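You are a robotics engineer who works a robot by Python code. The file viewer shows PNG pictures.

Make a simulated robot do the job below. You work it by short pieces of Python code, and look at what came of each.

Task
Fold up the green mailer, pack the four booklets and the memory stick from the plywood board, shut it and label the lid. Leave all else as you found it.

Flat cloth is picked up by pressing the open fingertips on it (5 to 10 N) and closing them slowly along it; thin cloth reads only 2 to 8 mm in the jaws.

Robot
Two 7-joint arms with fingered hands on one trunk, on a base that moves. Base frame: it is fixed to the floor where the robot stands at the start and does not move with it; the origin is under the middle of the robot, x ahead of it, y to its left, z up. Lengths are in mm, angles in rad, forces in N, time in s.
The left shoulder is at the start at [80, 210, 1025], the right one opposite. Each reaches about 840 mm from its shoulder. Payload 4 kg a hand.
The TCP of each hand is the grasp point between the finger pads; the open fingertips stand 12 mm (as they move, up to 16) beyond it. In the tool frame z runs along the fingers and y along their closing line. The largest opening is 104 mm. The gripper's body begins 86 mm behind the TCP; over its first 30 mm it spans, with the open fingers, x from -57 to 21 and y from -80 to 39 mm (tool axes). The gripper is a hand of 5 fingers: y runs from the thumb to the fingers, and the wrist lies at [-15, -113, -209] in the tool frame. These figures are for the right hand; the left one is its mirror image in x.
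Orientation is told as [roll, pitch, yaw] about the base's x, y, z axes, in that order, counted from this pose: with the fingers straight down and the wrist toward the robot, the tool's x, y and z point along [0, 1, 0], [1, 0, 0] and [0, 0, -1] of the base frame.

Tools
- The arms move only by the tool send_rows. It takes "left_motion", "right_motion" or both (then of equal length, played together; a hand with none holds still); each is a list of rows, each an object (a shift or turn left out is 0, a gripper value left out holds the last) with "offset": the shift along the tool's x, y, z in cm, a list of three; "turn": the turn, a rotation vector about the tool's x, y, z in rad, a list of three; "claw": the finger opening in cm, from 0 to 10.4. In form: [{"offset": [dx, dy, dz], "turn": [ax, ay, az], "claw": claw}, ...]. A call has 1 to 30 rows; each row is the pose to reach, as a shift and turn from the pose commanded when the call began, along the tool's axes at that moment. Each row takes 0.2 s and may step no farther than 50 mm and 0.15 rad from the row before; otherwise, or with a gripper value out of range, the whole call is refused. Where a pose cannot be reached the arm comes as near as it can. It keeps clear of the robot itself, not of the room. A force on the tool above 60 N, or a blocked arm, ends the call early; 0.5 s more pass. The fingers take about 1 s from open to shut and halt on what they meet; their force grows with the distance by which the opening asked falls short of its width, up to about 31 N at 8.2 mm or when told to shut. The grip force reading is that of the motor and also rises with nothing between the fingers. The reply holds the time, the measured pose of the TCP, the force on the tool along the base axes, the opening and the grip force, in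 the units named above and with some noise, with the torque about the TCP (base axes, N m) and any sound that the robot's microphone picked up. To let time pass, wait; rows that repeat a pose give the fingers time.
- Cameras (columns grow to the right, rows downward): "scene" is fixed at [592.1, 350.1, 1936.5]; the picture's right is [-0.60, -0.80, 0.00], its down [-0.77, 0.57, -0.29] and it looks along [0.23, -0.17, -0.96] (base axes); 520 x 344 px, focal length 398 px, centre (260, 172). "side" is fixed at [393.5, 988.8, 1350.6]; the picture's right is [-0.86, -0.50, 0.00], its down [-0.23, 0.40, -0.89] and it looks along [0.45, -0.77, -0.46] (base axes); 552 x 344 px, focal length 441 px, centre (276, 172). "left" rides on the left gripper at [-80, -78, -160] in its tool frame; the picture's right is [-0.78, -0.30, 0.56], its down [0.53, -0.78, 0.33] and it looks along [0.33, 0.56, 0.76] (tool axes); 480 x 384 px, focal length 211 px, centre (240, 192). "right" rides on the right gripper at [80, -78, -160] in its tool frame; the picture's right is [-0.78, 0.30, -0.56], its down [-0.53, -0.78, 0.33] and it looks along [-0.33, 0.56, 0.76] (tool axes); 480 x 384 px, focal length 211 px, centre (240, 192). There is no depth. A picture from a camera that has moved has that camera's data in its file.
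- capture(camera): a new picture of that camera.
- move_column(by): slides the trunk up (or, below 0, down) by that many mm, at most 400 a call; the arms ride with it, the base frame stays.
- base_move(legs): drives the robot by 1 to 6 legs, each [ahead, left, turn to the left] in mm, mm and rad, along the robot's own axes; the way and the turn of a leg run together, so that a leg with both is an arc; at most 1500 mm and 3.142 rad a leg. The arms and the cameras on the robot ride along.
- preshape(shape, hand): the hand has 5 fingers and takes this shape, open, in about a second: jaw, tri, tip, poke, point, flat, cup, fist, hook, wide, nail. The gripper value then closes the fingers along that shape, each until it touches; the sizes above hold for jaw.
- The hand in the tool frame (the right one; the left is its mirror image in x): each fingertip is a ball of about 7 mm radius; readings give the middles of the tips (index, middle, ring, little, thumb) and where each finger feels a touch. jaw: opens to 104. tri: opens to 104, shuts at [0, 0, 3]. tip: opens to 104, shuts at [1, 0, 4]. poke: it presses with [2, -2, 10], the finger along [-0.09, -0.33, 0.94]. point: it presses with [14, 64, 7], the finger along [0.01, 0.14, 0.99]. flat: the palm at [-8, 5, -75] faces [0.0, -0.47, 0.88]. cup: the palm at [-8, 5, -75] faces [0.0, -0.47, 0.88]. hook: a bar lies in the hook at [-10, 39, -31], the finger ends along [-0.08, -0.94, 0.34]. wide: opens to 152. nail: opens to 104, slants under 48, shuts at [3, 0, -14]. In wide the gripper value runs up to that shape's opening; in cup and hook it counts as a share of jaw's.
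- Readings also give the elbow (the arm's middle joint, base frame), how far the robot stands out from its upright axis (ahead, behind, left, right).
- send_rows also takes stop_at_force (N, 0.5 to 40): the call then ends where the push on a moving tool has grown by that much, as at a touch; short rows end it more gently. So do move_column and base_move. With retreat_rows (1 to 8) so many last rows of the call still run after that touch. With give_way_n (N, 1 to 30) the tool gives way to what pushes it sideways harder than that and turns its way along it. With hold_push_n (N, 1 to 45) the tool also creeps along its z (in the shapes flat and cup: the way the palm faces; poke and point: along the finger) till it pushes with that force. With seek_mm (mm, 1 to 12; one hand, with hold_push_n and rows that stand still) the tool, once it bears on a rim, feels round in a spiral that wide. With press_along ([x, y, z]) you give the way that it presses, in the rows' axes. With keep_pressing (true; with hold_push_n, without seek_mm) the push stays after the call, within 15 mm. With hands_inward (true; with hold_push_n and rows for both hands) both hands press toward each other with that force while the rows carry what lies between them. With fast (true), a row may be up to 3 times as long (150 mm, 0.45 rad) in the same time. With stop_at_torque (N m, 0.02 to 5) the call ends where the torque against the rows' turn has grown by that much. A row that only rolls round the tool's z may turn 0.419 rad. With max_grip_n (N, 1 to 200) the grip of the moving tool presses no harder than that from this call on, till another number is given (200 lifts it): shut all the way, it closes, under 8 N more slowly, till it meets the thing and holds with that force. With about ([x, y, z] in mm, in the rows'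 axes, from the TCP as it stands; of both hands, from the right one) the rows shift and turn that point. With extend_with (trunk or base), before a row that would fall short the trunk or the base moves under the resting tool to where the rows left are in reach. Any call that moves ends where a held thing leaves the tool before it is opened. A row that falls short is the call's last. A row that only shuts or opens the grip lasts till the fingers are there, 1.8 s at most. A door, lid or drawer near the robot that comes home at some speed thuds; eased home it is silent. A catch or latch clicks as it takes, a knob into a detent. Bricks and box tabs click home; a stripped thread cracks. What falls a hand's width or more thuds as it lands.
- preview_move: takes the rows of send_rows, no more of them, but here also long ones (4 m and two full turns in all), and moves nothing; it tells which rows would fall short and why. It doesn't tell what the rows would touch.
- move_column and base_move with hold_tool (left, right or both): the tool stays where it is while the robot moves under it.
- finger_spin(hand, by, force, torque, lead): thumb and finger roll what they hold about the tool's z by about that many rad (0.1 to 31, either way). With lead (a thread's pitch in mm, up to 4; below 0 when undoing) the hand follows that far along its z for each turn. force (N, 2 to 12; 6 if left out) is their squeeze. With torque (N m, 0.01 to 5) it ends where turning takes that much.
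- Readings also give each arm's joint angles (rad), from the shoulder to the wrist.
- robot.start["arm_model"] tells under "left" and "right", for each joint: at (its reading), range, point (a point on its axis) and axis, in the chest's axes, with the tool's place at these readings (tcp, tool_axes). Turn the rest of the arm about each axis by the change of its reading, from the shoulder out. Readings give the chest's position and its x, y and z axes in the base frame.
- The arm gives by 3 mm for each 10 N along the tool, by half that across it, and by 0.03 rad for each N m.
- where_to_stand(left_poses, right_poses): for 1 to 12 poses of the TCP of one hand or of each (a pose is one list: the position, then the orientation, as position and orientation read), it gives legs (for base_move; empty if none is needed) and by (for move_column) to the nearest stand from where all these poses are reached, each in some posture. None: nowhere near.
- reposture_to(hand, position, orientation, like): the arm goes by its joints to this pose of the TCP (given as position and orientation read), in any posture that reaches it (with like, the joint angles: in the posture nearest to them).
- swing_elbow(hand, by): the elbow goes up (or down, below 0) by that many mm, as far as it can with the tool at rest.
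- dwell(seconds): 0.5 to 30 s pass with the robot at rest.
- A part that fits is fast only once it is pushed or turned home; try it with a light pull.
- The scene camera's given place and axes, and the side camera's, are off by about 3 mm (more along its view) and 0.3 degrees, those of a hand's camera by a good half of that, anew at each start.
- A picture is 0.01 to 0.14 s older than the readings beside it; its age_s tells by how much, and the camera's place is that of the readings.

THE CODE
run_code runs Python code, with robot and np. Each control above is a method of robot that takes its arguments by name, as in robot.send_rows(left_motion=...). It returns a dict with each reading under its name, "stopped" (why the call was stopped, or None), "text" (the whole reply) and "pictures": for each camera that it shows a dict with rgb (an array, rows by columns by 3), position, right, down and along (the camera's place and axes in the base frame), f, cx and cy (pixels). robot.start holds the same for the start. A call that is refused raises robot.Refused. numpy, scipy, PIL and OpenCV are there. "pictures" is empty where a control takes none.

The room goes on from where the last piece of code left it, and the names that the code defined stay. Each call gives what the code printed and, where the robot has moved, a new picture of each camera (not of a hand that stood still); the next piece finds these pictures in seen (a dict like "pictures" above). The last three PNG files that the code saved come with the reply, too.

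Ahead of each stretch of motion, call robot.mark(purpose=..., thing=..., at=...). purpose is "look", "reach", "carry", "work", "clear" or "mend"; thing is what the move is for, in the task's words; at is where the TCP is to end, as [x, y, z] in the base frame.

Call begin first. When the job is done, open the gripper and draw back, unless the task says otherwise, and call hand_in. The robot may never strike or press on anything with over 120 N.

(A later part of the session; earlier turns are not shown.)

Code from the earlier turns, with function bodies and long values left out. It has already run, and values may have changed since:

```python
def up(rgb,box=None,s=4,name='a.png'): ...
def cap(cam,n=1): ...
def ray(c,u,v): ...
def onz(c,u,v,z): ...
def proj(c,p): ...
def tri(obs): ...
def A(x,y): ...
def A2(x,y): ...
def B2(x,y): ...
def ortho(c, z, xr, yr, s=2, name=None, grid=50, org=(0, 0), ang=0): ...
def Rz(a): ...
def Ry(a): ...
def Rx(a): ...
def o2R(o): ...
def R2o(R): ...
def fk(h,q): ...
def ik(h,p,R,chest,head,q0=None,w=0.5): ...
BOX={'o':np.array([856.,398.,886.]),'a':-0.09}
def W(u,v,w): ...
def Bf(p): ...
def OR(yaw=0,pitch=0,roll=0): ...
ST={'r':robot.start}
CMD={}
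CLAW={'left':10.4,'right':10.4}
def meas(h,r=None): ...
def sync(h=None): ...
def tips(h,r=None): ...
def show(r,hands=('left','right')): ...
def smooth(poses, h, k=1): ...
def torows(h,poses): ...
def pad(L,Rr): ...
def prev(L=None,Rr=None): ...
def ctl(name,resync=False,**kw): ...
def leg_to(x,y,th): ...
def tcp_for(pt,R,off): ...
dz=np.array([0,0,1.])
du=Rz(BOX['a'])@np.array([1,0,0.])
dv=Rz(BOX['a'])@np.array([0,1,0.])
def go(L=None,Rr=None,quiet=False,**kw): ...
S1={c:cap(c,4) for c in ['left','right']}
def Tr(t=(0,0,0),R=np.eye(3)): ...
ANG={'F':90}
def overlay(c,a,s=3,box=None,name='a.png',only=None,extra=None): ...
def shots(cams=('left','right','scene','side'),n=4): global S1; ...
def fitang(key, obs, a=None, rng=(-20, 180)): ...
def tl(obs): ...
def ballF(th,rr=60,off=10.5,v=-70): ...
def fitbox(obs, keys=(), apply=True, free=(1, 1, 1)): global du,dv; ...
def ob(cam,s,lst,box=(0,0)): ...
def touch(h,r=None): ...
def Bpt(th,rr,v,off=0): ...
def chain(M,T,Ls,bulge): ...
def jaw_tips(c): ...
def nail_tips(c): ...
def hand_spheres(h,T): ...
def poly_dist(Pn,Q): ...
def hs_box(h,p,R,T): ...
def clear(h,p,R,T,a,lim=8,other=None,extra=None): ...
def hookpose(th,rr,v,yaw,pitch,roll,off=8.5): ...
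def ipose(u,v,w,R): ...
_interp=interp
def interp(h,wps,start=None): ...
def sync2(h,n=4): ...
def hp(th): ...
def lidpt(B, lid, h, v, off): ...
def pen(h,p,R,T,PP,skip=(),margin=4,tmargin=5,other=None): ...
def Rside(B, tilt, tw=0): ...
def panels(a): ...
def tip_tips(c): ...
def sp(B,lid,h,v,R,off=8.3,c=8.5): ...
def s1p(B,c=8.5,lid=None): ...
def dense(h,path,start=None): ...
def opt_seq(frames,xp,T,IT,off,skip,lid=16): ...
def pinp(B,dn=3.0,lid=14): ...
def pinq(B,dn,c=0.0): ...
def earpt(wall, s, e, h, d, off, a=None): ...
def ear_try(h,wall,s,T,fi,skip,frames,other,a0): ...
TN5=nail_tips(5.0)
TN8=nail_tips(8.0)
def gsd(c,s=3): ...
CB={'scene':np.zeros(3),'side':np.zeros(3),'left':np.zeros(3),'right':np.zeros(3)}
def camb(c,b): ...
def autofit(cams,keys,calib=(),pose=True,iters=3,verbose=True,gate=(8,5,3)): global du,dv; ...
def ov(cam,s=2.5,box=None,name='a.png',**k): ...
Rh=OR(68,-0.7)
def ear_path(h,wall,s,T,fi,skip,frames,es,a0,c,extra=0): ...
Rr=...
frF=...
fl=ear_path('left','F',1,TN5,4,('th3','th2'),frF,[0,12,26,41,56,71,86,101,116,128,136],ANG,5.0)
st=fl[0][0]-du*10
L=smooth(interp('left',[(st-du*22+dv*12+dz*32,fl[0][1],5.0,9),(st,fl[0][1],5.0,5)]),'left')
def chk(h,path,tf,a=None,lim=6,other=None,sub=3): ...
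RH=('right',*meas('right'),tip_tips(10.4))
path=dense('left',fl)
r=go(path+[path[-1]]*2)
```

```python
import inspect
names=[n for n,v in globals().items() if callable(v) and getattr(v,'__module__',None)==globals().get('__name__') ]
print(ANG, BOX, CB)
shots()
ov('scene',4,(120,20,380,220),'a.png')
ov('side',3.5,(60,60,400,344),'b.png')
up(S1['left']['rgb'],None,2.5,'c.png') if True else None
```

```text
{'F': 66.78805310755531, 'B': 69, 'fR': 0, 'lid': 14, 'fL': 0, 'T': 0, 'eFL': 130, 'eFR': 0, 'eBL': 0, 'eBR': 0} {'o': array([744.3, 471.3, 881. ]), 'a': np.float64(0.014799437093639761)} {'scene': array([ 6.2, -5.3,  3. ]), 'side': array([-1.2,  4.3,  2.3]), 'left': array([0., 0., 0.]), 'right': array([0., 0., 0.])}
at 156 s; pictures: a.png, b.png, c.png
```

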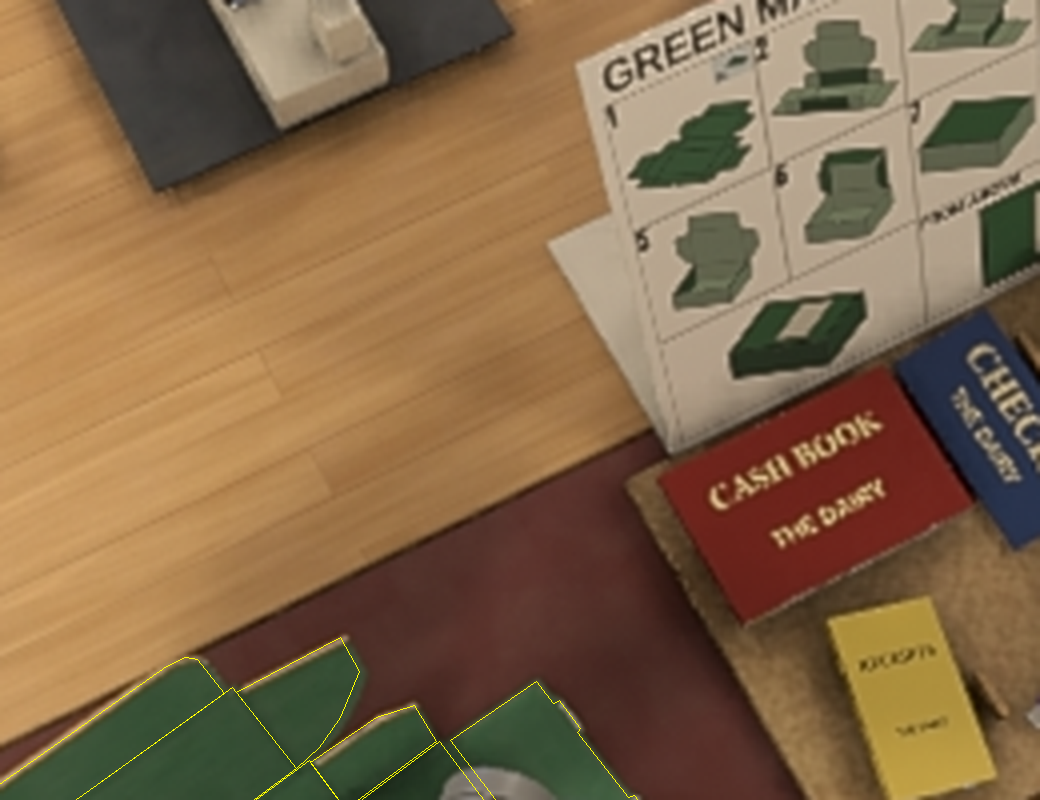

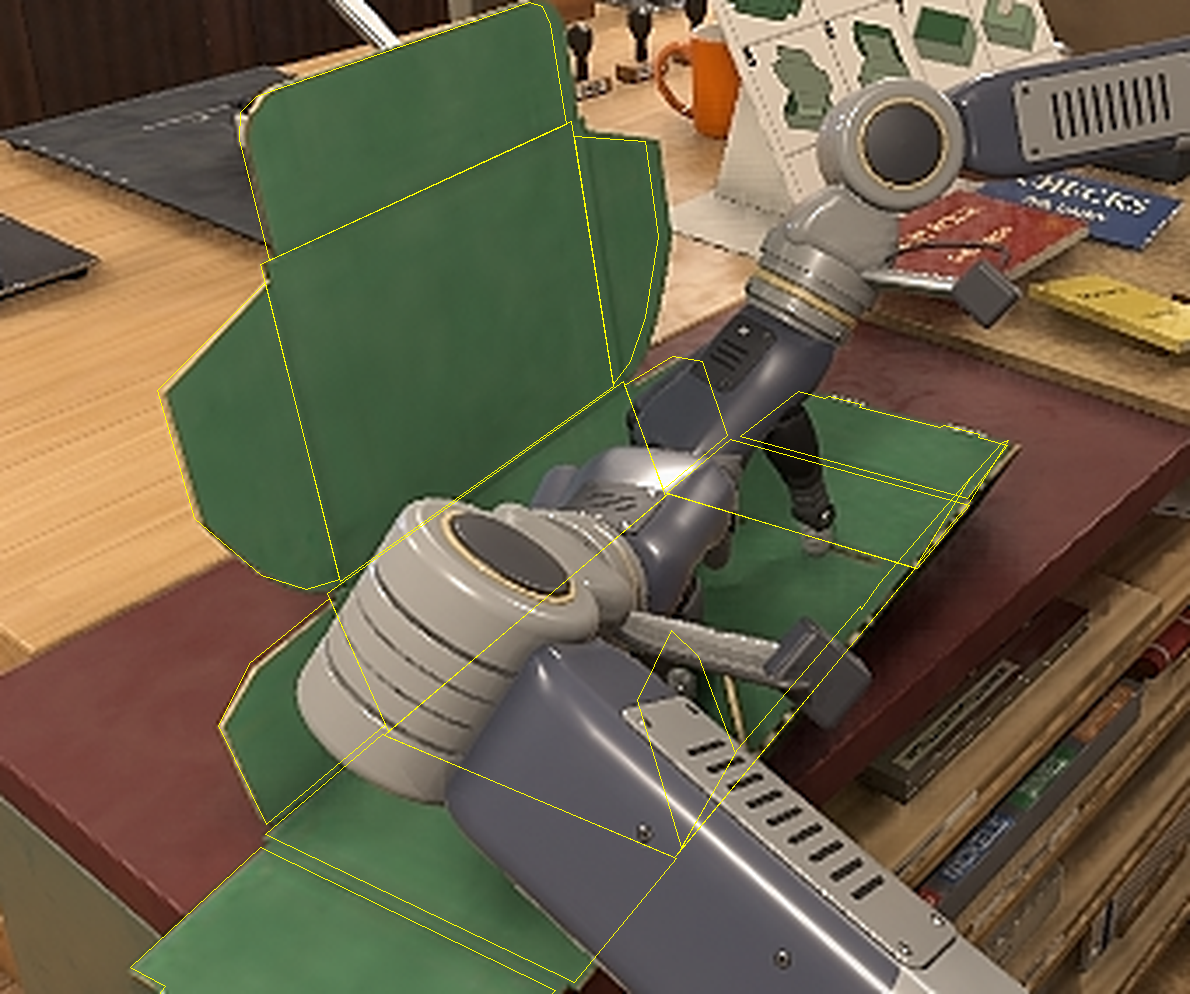

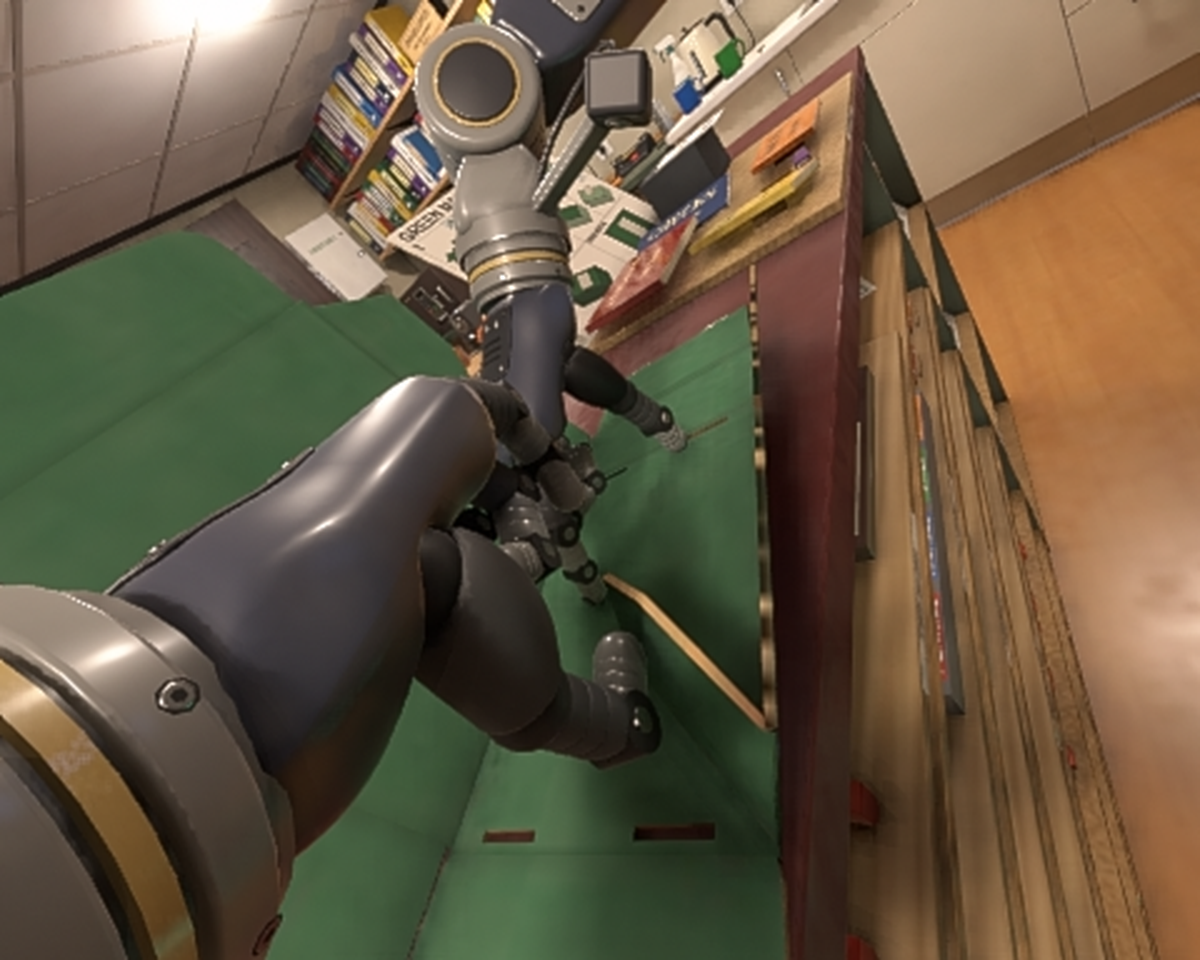

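```python
frB=[(0,46,55,-30,10,-30),(30,46,55,-30,10,-25),(60,46,55,-30,10,-15),(90,46,55,-35,5,-5),(115,46,55,-45,0,0),(133,46,55,-55,0,0)]
a0=dict(ANG,eFL=70)
es=[0,15,30,45,60,75,90,105,120,133]
pth=ear_path('left','B',1,TN8,0,('idx3','idx2'),frB,es,dict(a0,B=72),8.0)
RHn=('right',)+CMD['right']+(tip_tips(10.4),)
for e,(p,R,c) in zip(es,pth):
    print(e,Bf(p),Bf(p+R@(TN8[0]*[-1,1,1])),Bf(p+R@(TN8[4]*[-1,1,1])),clear('left',p,R,TN8,dict(a0,B=72,eBL=e),8,RHn))
print(Bf(CMD['left'][0]))
```

```text
0 [ 61.6 198.7  50.1] [100.8 175.   42.5] [ 20.8 221.7  59.5] {'idx3/eBL': 0, 'idx2/eBL': 8}
15 [ 47.8 198.9  54.7] [ 87.  175.2  47. ] [  7.  221.8  64. ] {'idx3/eBL': 0, 'idx2/eBL': 7}
30 [ 34.4 195.4  59. ] [ 73.6 171.6  51.3] [ -6.4 218.2  68.4] {'idx3/eBL': 0, 'idx2/eBL': 5}
45 [ 22.4 188.3  63. ] [ 61.6 164.5  55.2] [-18.5 211.1  72.3] {'idx3/eBL': 0, 'idx2/eBL': 2}
60 [ 12.8 178.6  66.3] [ 52.  154.9  58.4] [-28.2 201.4  75.5] {'idx3/eBL': 0, 'idx2/eBL': 0}
75 [  7.4 171.9  66.3] [ 45.8 146.3  60.4] [-32.8 196.6  73.4] {'idx2/eBL': 0, 'idx3/eBL': 1}
90 [  3.5 162.4  66. ] [ 40.9 135.   61.9] [-35.9 188.8  70.9] {'idx2/eBL': 0, 'idx3/eBL': 1}
105 [  4.5 152.   64.3] [ 38.9 120.7  62.6] [-32.1 182.5  66.7] {'idx3/eBL': 0, 'idx2/eBL': 0}
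120 [ 10.3 140.6  62.1] [ 40.8 105.5  62. ] [-22.5 175.2  62.8] {'idx3/eBL': 0, 'idx2/eBL': 0}
133 [ 20.4 131.   60.3] [46.2 92.4 60.2] [ -7.8 169.5  61. ] {'idx3/eBL': 0, 'idx2/eBL': 0}
[-48.2  55.   64.8]
at 156 s; pictures: none, as the robot has not moved
```

```python
p0,Ra,_=pth[0]
wp=[(W(-44,66,88),OR(-72,-25,0),5.2,1),(W(-30,100,118),OR(-64,-17,-6),6,1),(W(-5,145,128),OR(-54,-8,-13),7,1),(W(25,190,112),OR(-44,0,-19),8,1),(W(50,222,85),OR(-36,6,-25),8,1),(W(68,222,60),OR(-31,9,-29),8,1),(W(68,203,51),Ra,8,1)]
app=interp('left',wp); print(len(app))
for e in (130,100,70): print(e,chk('left',app,nail_tips,dict(ANG,eFL=e),10,RHn))
prev(app+dense('left',pth,app[-1][:2]));
```

```text
11
130 {'th3/eFL': (-1, 0), 'idx3/eBL': (1, 9), 'th2/eFL': (7, 0)}
100 {'th2/eFL': (-10, 0), 'th3/eFL': (-9, 0), 'idx3/eBL': (1, 9), 'th1/eFL': (8, 0)}
70 {'th2/eFL': (0, 0), 'idx3/eBL': (1, 9), 'th1/eFL': (2, 0), 'th3/eFL': (6, 1)}
every row is in reach
left fingertips at the last pose, as now bent (base frame): [[779.0, 576.0, 953.0], [766.0, 611.0, 987.0], [778.0, 623.0, 996.0], [787.0, 631.0, 1002.0], [742.0, 629.0, 953.0]]
at 159 s; pictures: scene, side
```

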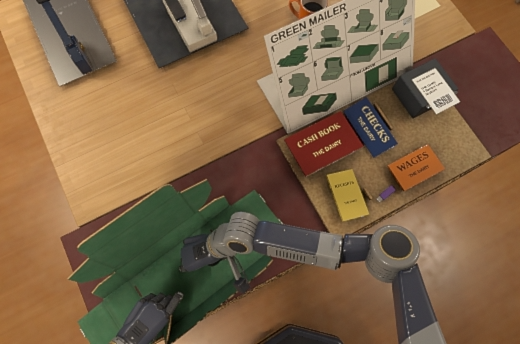

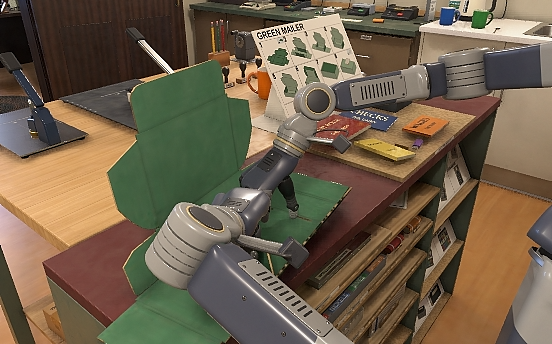

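```python
wp=[(W(-44,66,88),OR(-72,-25,0),5.2,1),(W(-30,100,116),OR(-65,-19,-5),6,1),(W(-8,138,126),OR(-58,-13,-10),7,1),(W(15,175,118),OR(-51,-7,-15),8,1),(W(38,210,102),OR(-44,-1,-19),8,1),(W(60,228,82),OR(-38,4,-24),8,1),(W(73,222,60),OR(-33,8,-28),8,1),(W(69,203,52),Ra,8,1)]
app=interp('left',wp); print(len(app),chk('left',app,nail_tips,dict(ANG,eFL=70),10,RHn))
robot.mark(purpose='reach',thing="mailer's back-left ear",at=app[-1][0].tolist())
go(app)
shots(); ANG['eFL']=70
autofit(('scene','side','left'),('F','B','eFL'),(),0) if False else None
ov('left',2.5,None,'a.png'); ov('scene',5,(50,170,260,344),'b.png'); ov('side',3.5,(60,60,400,344),'c.png')
```

```text
13 {'th2/eFL': (0, 0), 'th1/eFL': (2, 0), 'idx3/eBL': (3, 12), 'th3/eFL': (6, 1)}
t 161.7 stopped: None
  left box [ 68.1 202.2  47.2] ypr [-30.   10.1 -29.9] F [-0.9  0.  -0.6] w 83.0 g 0.2 lag [0.9 0.8 4.8]
  > right_still pressing with: 16
  > right_touch: [[2.0, 56.5, 8.2], -, -, -, [1.5, -67.0, 5.4]]
  > left joints allow a turn about the tool's z of: [0.524, -2.094]
at 163 s; pictures: scene, left, side, a.png, b.png, c.png
```

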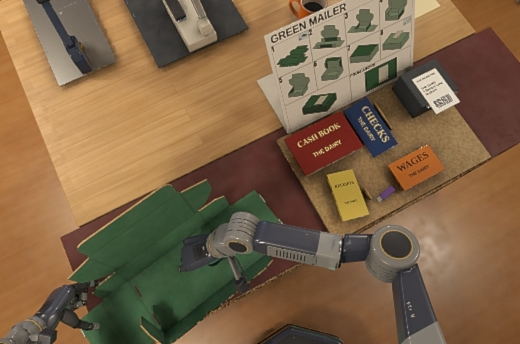

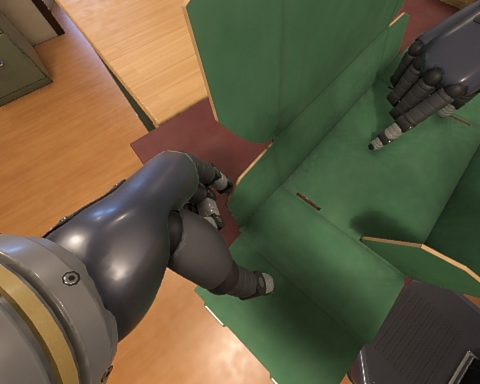

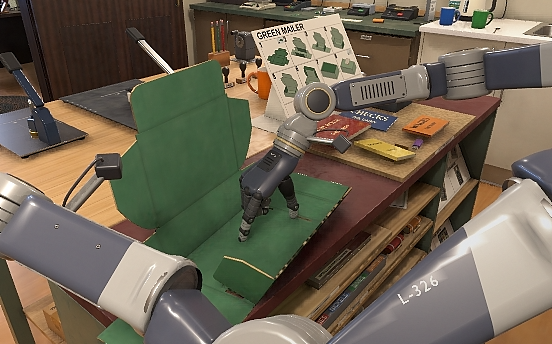

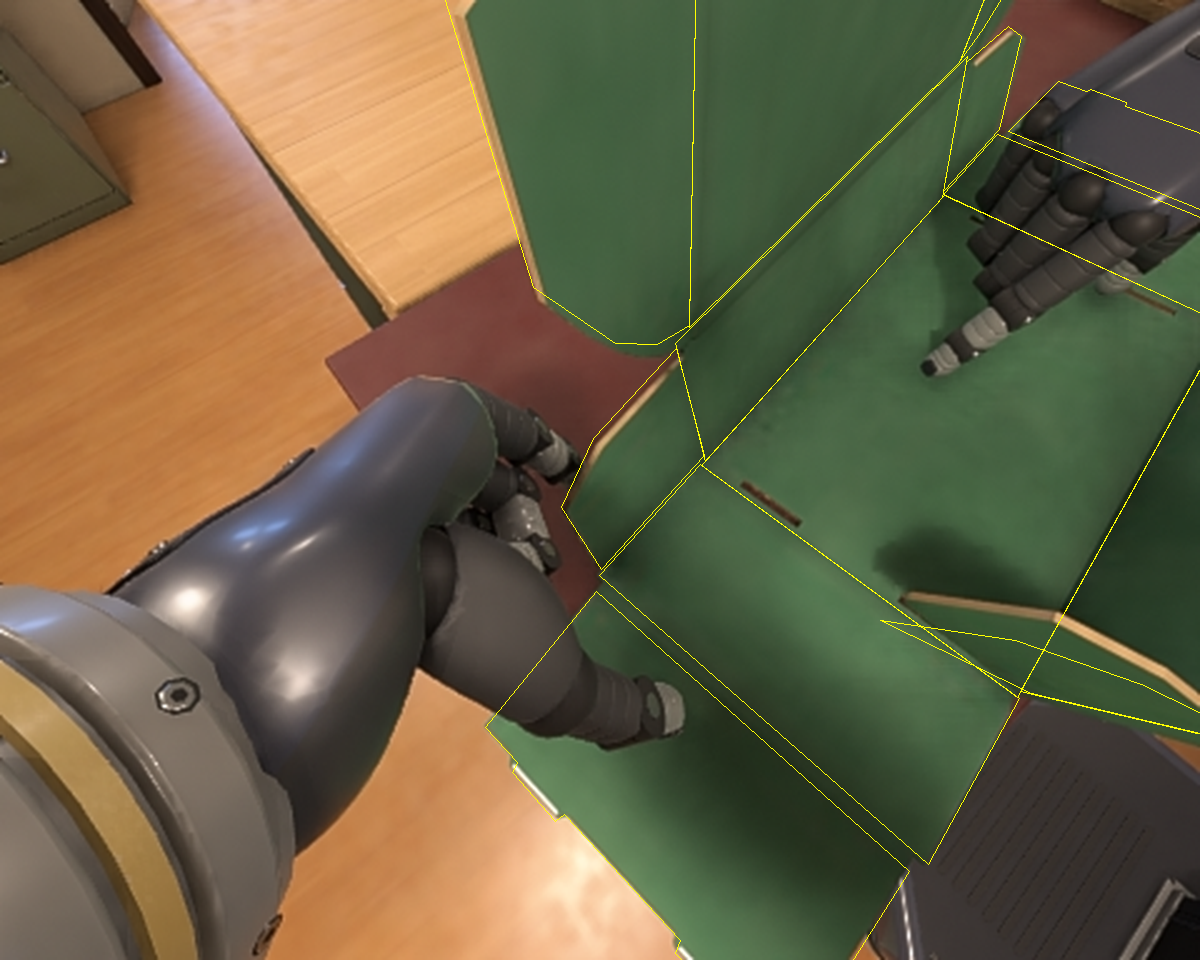

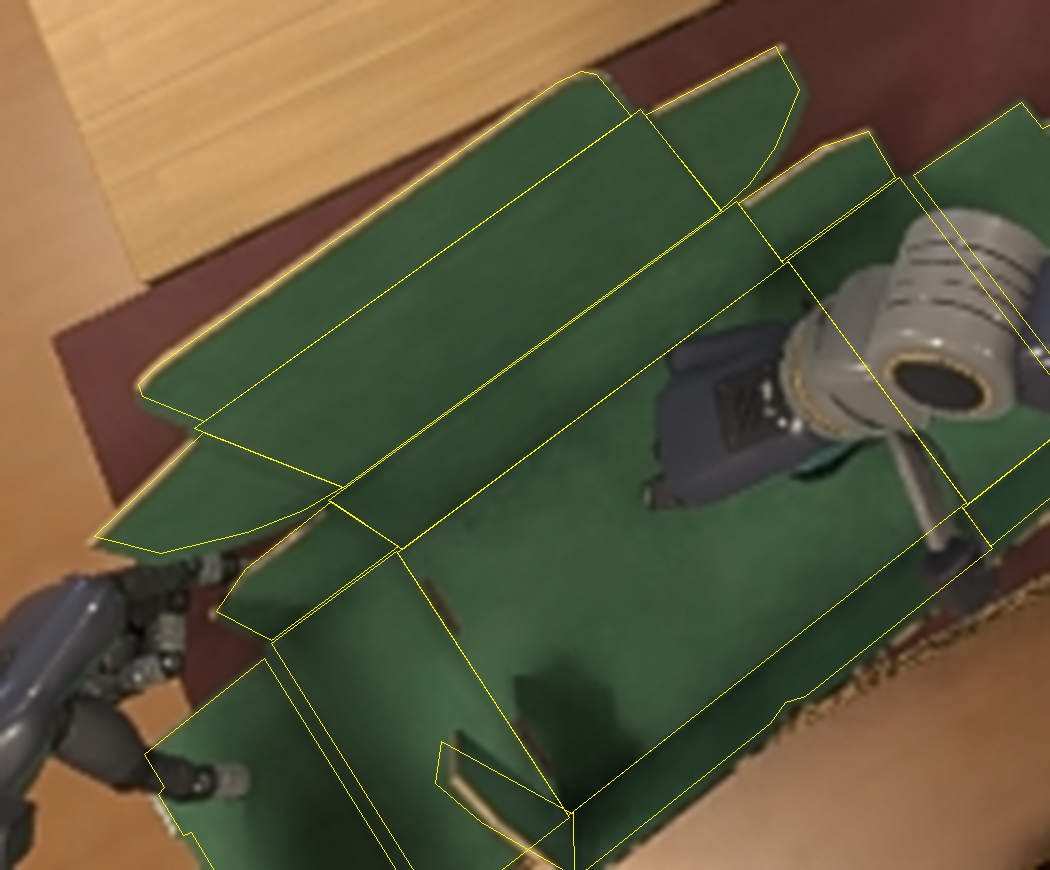

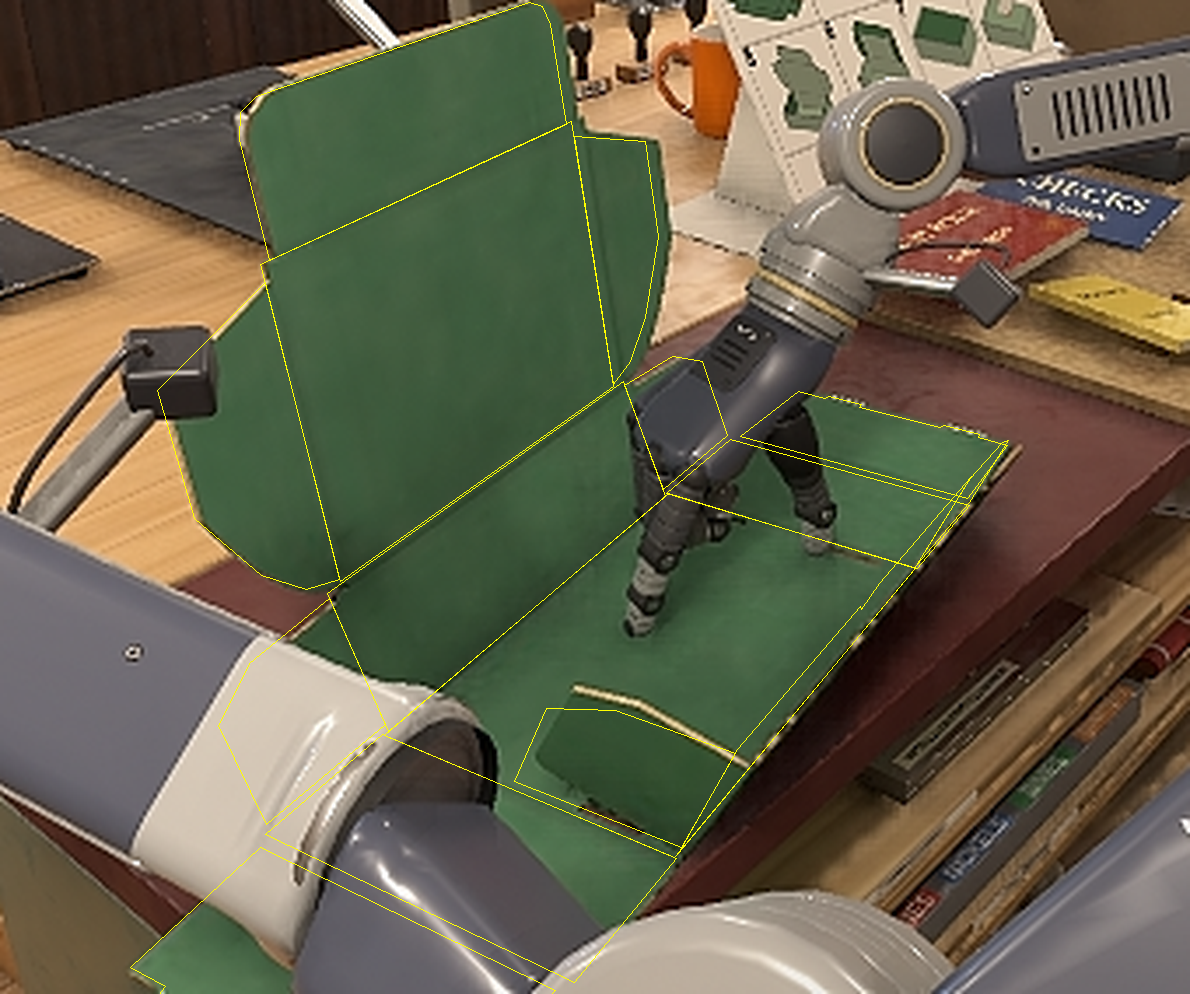

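```python
es=[5,20,35,50,65,80,92,104,114,124,133]
pth=[]
for e in es:
    Bv=np.interp(e,[0,40,80,110,133],[70,76,76,72,68])
    pth+=ear_path('left','B',1,TN8,0,('idx3','idx2'),frB,[e],dict(ANG,B=Bv),8.0)
pth=dense('left',pth); print(len(pth))
robot.mark(purpose='work',thing="mailer's back-left ear",at=pth[-1][0].tolist())
go(pth)
shots(); ANG['eFL']=78; ANG['eBL']=130
ov('left',2.5,None,'a.png'); ov('scene',5,(50,170,260,344),'b.png'); ov('side',3.5,(60,60,400,344),'c.png')
```

```text
11
t 165.3 stopped: None
  left box [ 21.8 130.7  62.4] ypr [-54.9   0.3  -0.1] F [0.3 1.2 0.5] w 81.8 g 0.0 lag [ 3.1 -0.  -0.1]
  > left_touch: [[-1.0, 53.3, 5.2], -, -, -, -]
  > right_still pressing with: 16
  > right_touch: [[3.2, 58.1, 9.2], -, -, -, [0.6, -65.3, 5.0]]
  > left joints allow a turn about the tool's z of: [1.745, -1.92]
at 166 s; pictures: scene, left, side, a.png, b.png, c.png
```

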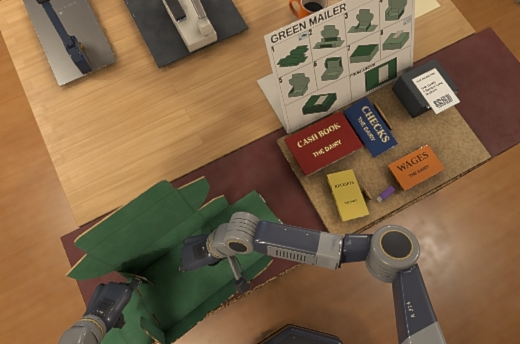

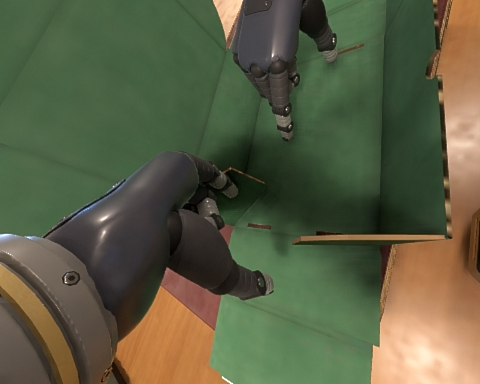

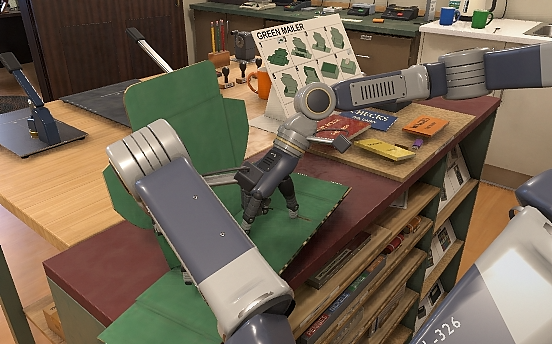

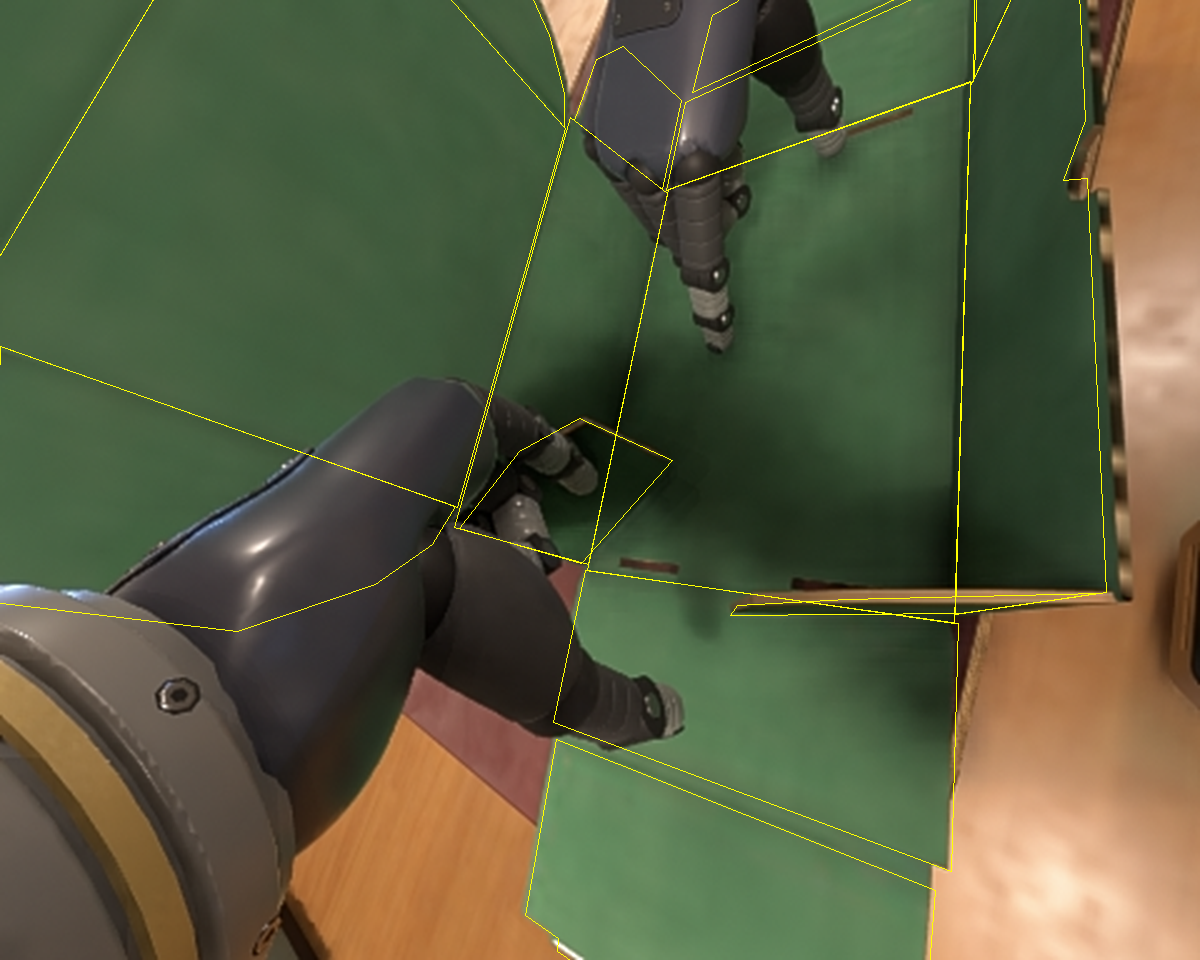

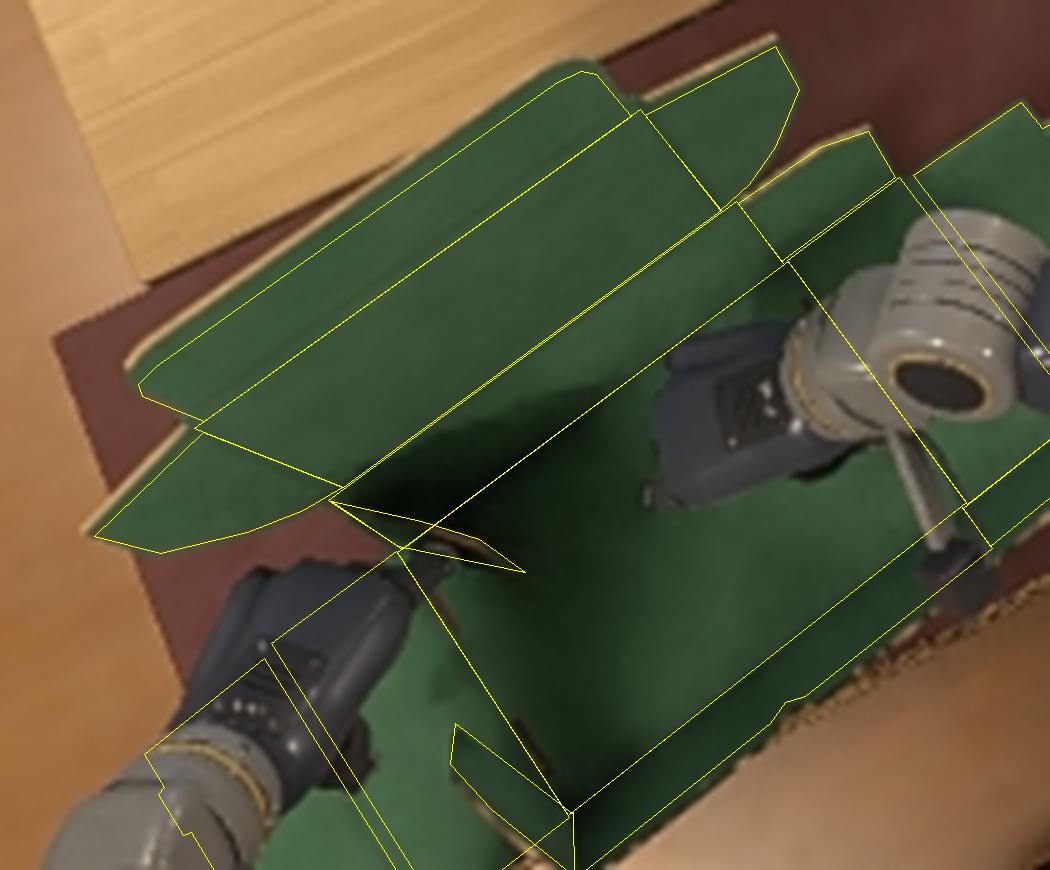

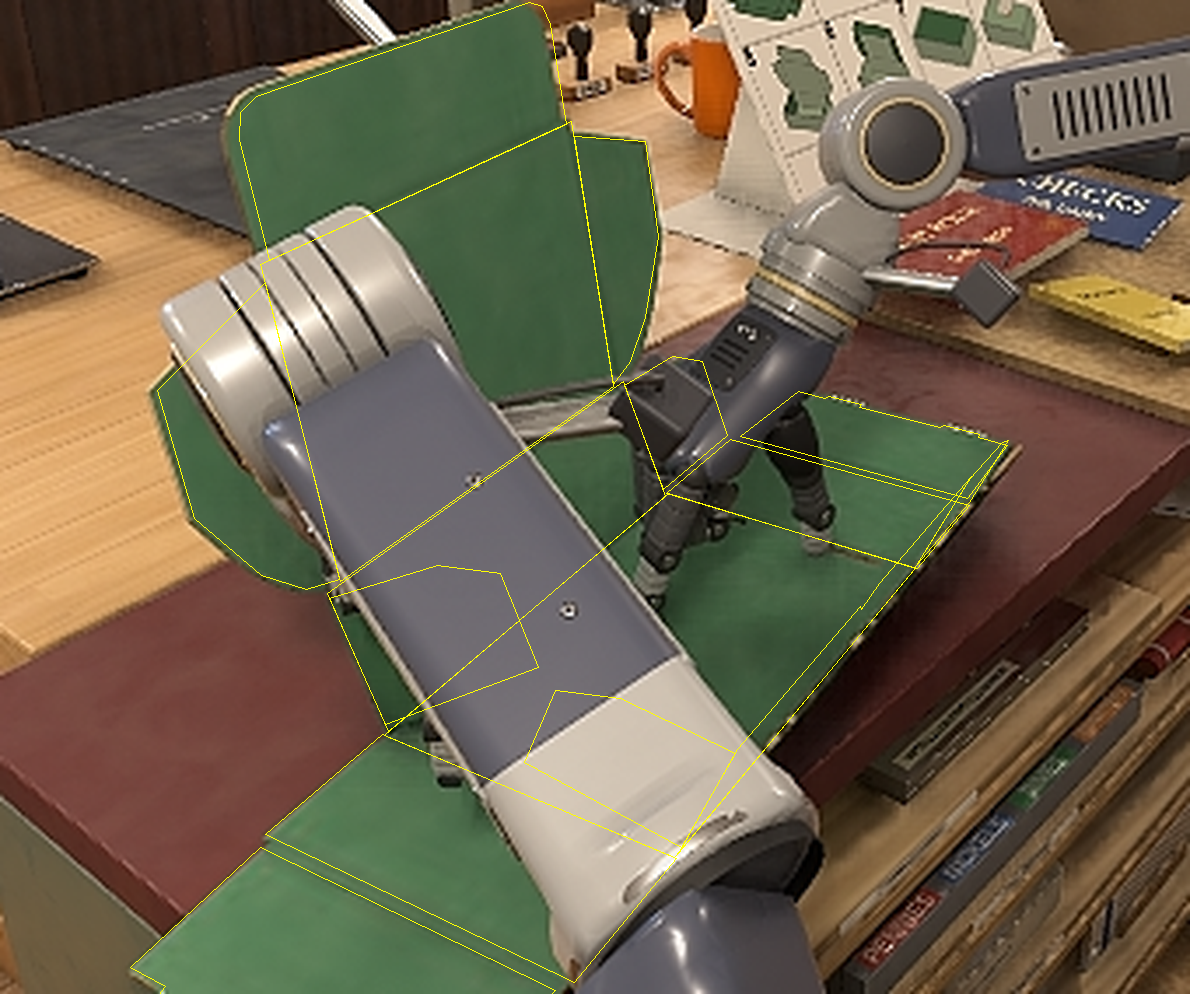

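```python
import time
ANG['F']=65.5; ANG['eFL']=80
LHp,LHR=W(0,46,9.7),OR(-68,0,0); TN10=nail_tips(10.4); LH=('left',LHp,LHR,TN10)
aR=dict(ANG,eBL=75)
print('holder',clear(*LH,aR,15))
mir=lambda fr:[(e,h,d,-y,p,-r) for e,h,d,y,p,r in fr]
frFR,frBR=mir(frF),mir(frB)
esF=[0,15,30,45,60,75,90,105,120,135]
pF=ear_path('right','F',-1,TN5,4,('th3','th2'),frFR,esF,aR,5.0)
for e,(p,R,c) in zip(esF,pF): print(e,Bf(p),clear('right',p,R,TN5,dict(aR,eFR=e),7,LH))
pB=[]
esB=[0,5,20,35,50,65,80,92,104,114,124,133]
for e in esB:
    Bv=np.interp(e,[0,40,80,110,133],[69,76,76,72,68])
    pB+=ear_path('right','B',-1,TN8,0,('idx3','idx2'),frBR,[e],dict(aR,B=Bv),8.0)
    p,R,c=pB[-1]; print(e,Bf(p),clear('right',p,R,TN8,dict(aR,B=Bv,eBR=e,eFR=78),7,LH))
q=np.array(ST['r']['right_joint angles']); ch=np.array(ST['r']['chest position'])
for p,R,c in pF[::3]+pB[::3]:
    q,e,m=ik('right',p,R,ch,-0.098,q); print(q.round(2),round(e,1),round(m,2))
```

```text
holder {'th3/base': -3, 'idx3/base': -2, 'idx3/table': 0, 'th3/table': 0, 'th3/SL': 14, 'idx2/base': 15}
0 [ -75.6 -157.8   44.1] {'th3/eFR': 0}
15 [ -64.2 -155.7   49. ] {'th3/eFR': 0}
30 [ -53.3 -150.1   53.8] {'th3/eFR': 0}
45 [ -44.7 -140.1   58.2] {'th3/eFR': 0}
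60 [ -38.5 -127.5   61.6] {'th3/eFR': 0}
75 [ -34.6 -113.5   65.1] {'th3/eFR': 0}
90 [-33.9 -98.4  67.1] {'th3/eFR': 0}
105 [-36.  -83.2  67.8] {'th3/eFR': 0}
120 [-41.2 -68.7  67.1] {'th3/eFR': 0}
135 [-49.1 -55.7  65.5] {'th3/eFR': 0, 'th2/eFR': 5}
0 [  63.7 -198.7   48.9] {'idx3/eBR': 0, 'idx2/eBR': 7}
5 [  58.5 -199.2   51. ] {'idx3/eBR': 0, 'idx2/eBR': 7}
20 [  42.8 -198.2   56.2] {'idx3/eBR': 0, 'idx2/eBR': 6}
35 [  27.4 -193.4   59.8] {'idx3/eBR': 0, 'idx2/eBR': 5}
50 [  15.  -185.2   62.6] {'idx3/eBR': 0, 'idx2/eBR': 2}
65 [   6.7 -176.2   64.2] {'idx3/eBR': 0, 'idx2/eBR': 0}
80 [   1.7 -168.6   63.7] {'idx3/eBR': 0, 'idx2/eBR': 0}
92 [   0.9 -161.    64.2] {'idx3/eBR': 0, 'idx2/eBR': 0}
104 [   3.4 -152.7   63.9] {'idx3/eBR': 0, 'idx2/eBR': 0}
114 [   7.8 -145.2   63.1] {'idx3/eBR': 0, 'idx2/eBR': 0}
124 [  15.6 -137.5   63.1] {'idx3/eBR': 0, 'idx2/eBR': 0}
133 [  24.9 -130.7   62.3] {'idx3/eBR': 0, 'idx2/eBR': 0}
[ 1.3  0.7 -1.8  2.   0.5 -0.7  0.3] 0.0 0.6
[ 1.   0.6 -1.3  1.7  1.1 -0.9 -0.5] 0.0 0.83
[ 0.7  0.7 -1.1  1.5  1.4 -1.1 -0.9] 0.0 0.96
[ 0.5  0.7 -1.   1.4  1.6 -1.1 -1.1] 0.0 0.87
[ 0.3  1.2 -0.9  0.5  1.5 -1.4 -0.4] 0.0 0.47
[ 0.5  1.2 -1.2  0.9  1.5 -1.3 -0.2] 0.0 0.73
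[ 0.6  1.2 -1.3  1.3  1.3 -1.2 -0. ] 0.0 0.82
[ 0.6  1.1 -1.3  1.4  1.2 -1.1 -0.2] 0.0 0.89
at 166 s; pictures: none, as the robot has not moved
```

```python
pF0,RF0,_=pF[0]
wl=[(W(22,138,85),OR(-55,0,0),8,1),(W(14,135,110),OR(-57,0,0),8.4,1),(W(8,105,116),OR(-60,0,0),9,1),(W(3,70,108),OR(-64,0,0),9.6,1),(W(0,48,82),OR(-67,0,0),10.2,1),(W(0,44,48),LHR,10.4,1),(W(0,45,24),LHR,10.4,1),(W(0,46,17),LHR,10.4,1)]
wr=[(W(-1,-55,35),OR(67,-1,0),10.4,1),(W(-8,-72,68),OR(61,-5,0),10.4,1),(W(-22,-100,92),OR(54,-9,0),10.4,1),(W(-38,-125,104),OR(47,-13,0),10.4,1),(W(-55,-143,108),OR(40,-17,0),10.4,1),(W(-66,-153,106),OR(33,-21,0),10.4,1),(W(-74,-158,102),OR(27,-25,0),10.4,1),(W(-77,-158,100),RF0,10.4,1)]
L_=interp('left',wl); R_=interp('right',wr); print(len(L_),len(R_))
for e in (130,100,75): print(e,chk('left',L_,nail_tips,dict(ANG,eBL=e),8))
print(chk('right',R_,tip_tips,aR,8))
for (p,R,c),(p2,R2,c2) in zip(L_,R_): print({k:v for k,v in clear('left',p,R,nail_tips(c),aR,-99,('right',p2,R2,tip_tips(10.4))).items()})
prev(L_,R_);
```

```text
8 8
130 {'idx3/eBL': (2, 0), 'idx2/eBL': (3, 0), 'lit2/eBL': (4, 7), 'lit3/eBL': (4, 7), 'idx3/base': (5, 7), 'th3/base': (5, 7)}
100 {'idx3/eBL': (3, 0), 'idx3/base': (5, 7), 'th3/base': (5, 7)}
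75 {'idx3/base': (5, 7), 'th3/base': (5, 7)}
{'th3/base': (1, 0), 'idx3/base': (3, 0)}
{}
{}
{}
{}
{}
{}
{}
{}
every row is in reach
left fingertips at the last pose, as now bent (base frame): [[760.0, 474.0, 893.0], [749.0, 524.0, 944.0], [763.0, 533.0, 953.0], [773.0, 539.0, 959.0], [724.0, 562.0, 894.0]]
right fingertips at the last pose, as now bent (base frame): [[715.0, 333.0, 998.0], [653.0, 293.0, 1017.0], [654.0, 276.0, 1023.0], [655.0, 264.0, 1029.0], [621.0, 287.0, 950.0]]
at 168 s; pictures: scene, side
```

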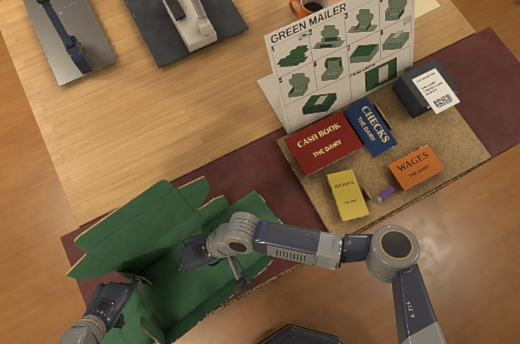

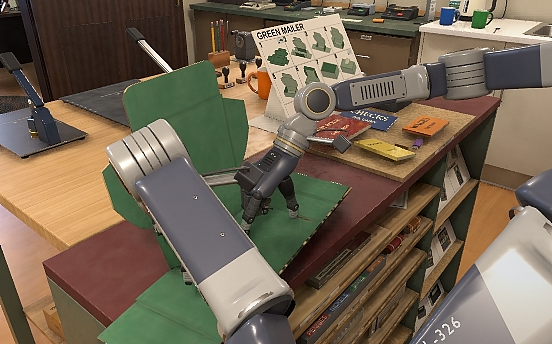

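```python
R2=[(CMD['right'][0],CMD['right'][1],10.4)]+R_
L2=L_[:2]+[(W(11,122,116),OR(-58,0,0),8.7)]+L_[2:]
robot.mark(purpose='reach',thing="mailer's base (to hold it) and front-right ear",at=L2[-1][0].tolist())
go(L2,R2)
robot.mark(purpose='work',thing="mailer's base (hold down)",at=LHp.tolist())
p,R=CMD['left']; go([(p+np.array([0,0,-3.]),R,10.4)]*3,hold_push_n=16,keep_pressing=True)
robot.mark(purpose='reach',thing="mailer's front-right ear",at=pF0.tolist())
ctl('preshape',shape='nail',hand='right'); CLAW['right']=10.4
shots(); ANG['eBL']=78
autofit(('scene','side','left','right'),('F','B','lid','eFL','eBL'),(),1)
ov('right',2.5,None,'a.png'); ov('scene',5,(50,170,300,344),'b.png'); ov('left',2.5,None,'c.png')
```

```text
t 171.4 stopped: None
  left box [-1.9 47.  16.3] ypr [-68.1  -0.1  -0.2] F [ 0.1 -0.2  0.7] w 98.4 g 0.1 lag [ 1.9 -1.   0.7]
  right box [ -76.6 -158.2   96.9] ypr [ 25.1 -26.   -0.2] F [-0.1  0.1  0.3] w 91.0 g 0.1 lag [-0.4  0.2  3.1]
  > left joints allow a turn about the tool's z of: [2.269, -2.269]
  > right joints allow a turn about the tool's z of: [1.571, -0.524]
t 172.6 stopped: None
  left box [-0.6 45.7  9.8] ypr [-68.1  -0.3   0.2] F [-0.1 -0.9 16.7] w 97.2 g 0.1 lag [ 0.6  0.3 -5. ]
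  > left_mean force: [0.02, -0.45, 12.77]
  > left_still pressing with: 16
  > left_touch: [[0.0, 57.4, 6.6], -, -, -, [-0.3, -61.1, 5.6]]
  > right_mean force: [0.36, 0.2, 0.1]
  > left joints allow a turn about the tool's z of: [2.094, -2.269]
t 173.6 stopped: None
  left box [-1.5 46.2  8.2] ypr [-68.    0.    0.2] F [ 0.1  0.5 16.5] w 97.2 g 0.0 lag [ 1.5 -0.2 -3.4]
  right box [ -76.7 -159.8   95.8] ypr [ 25.  -26.1  -0.2] F [ 0.3 -0.7  0.2] w 91.0 g 0.1 lag [-0.3  1.8  4.2]
  > left_still pressing with: 16
  > left_touch: [[0.6, 59.0, 7.4], -, -, -, [-0.9, -63.5, 6.5]]
[744.  472.7 881. ] 0.0156 {'F': 64.3, 'B': 68.4, 'lid': 7.6, 'eFL': 81.3, 'eBL': 75.2} {'scene': 175, 'side': 225, 'left': 83, 'right': 159} med 0.63 {}
at 175 s; pictures: scene, right, left, side, a.png, b.png, c.png
```

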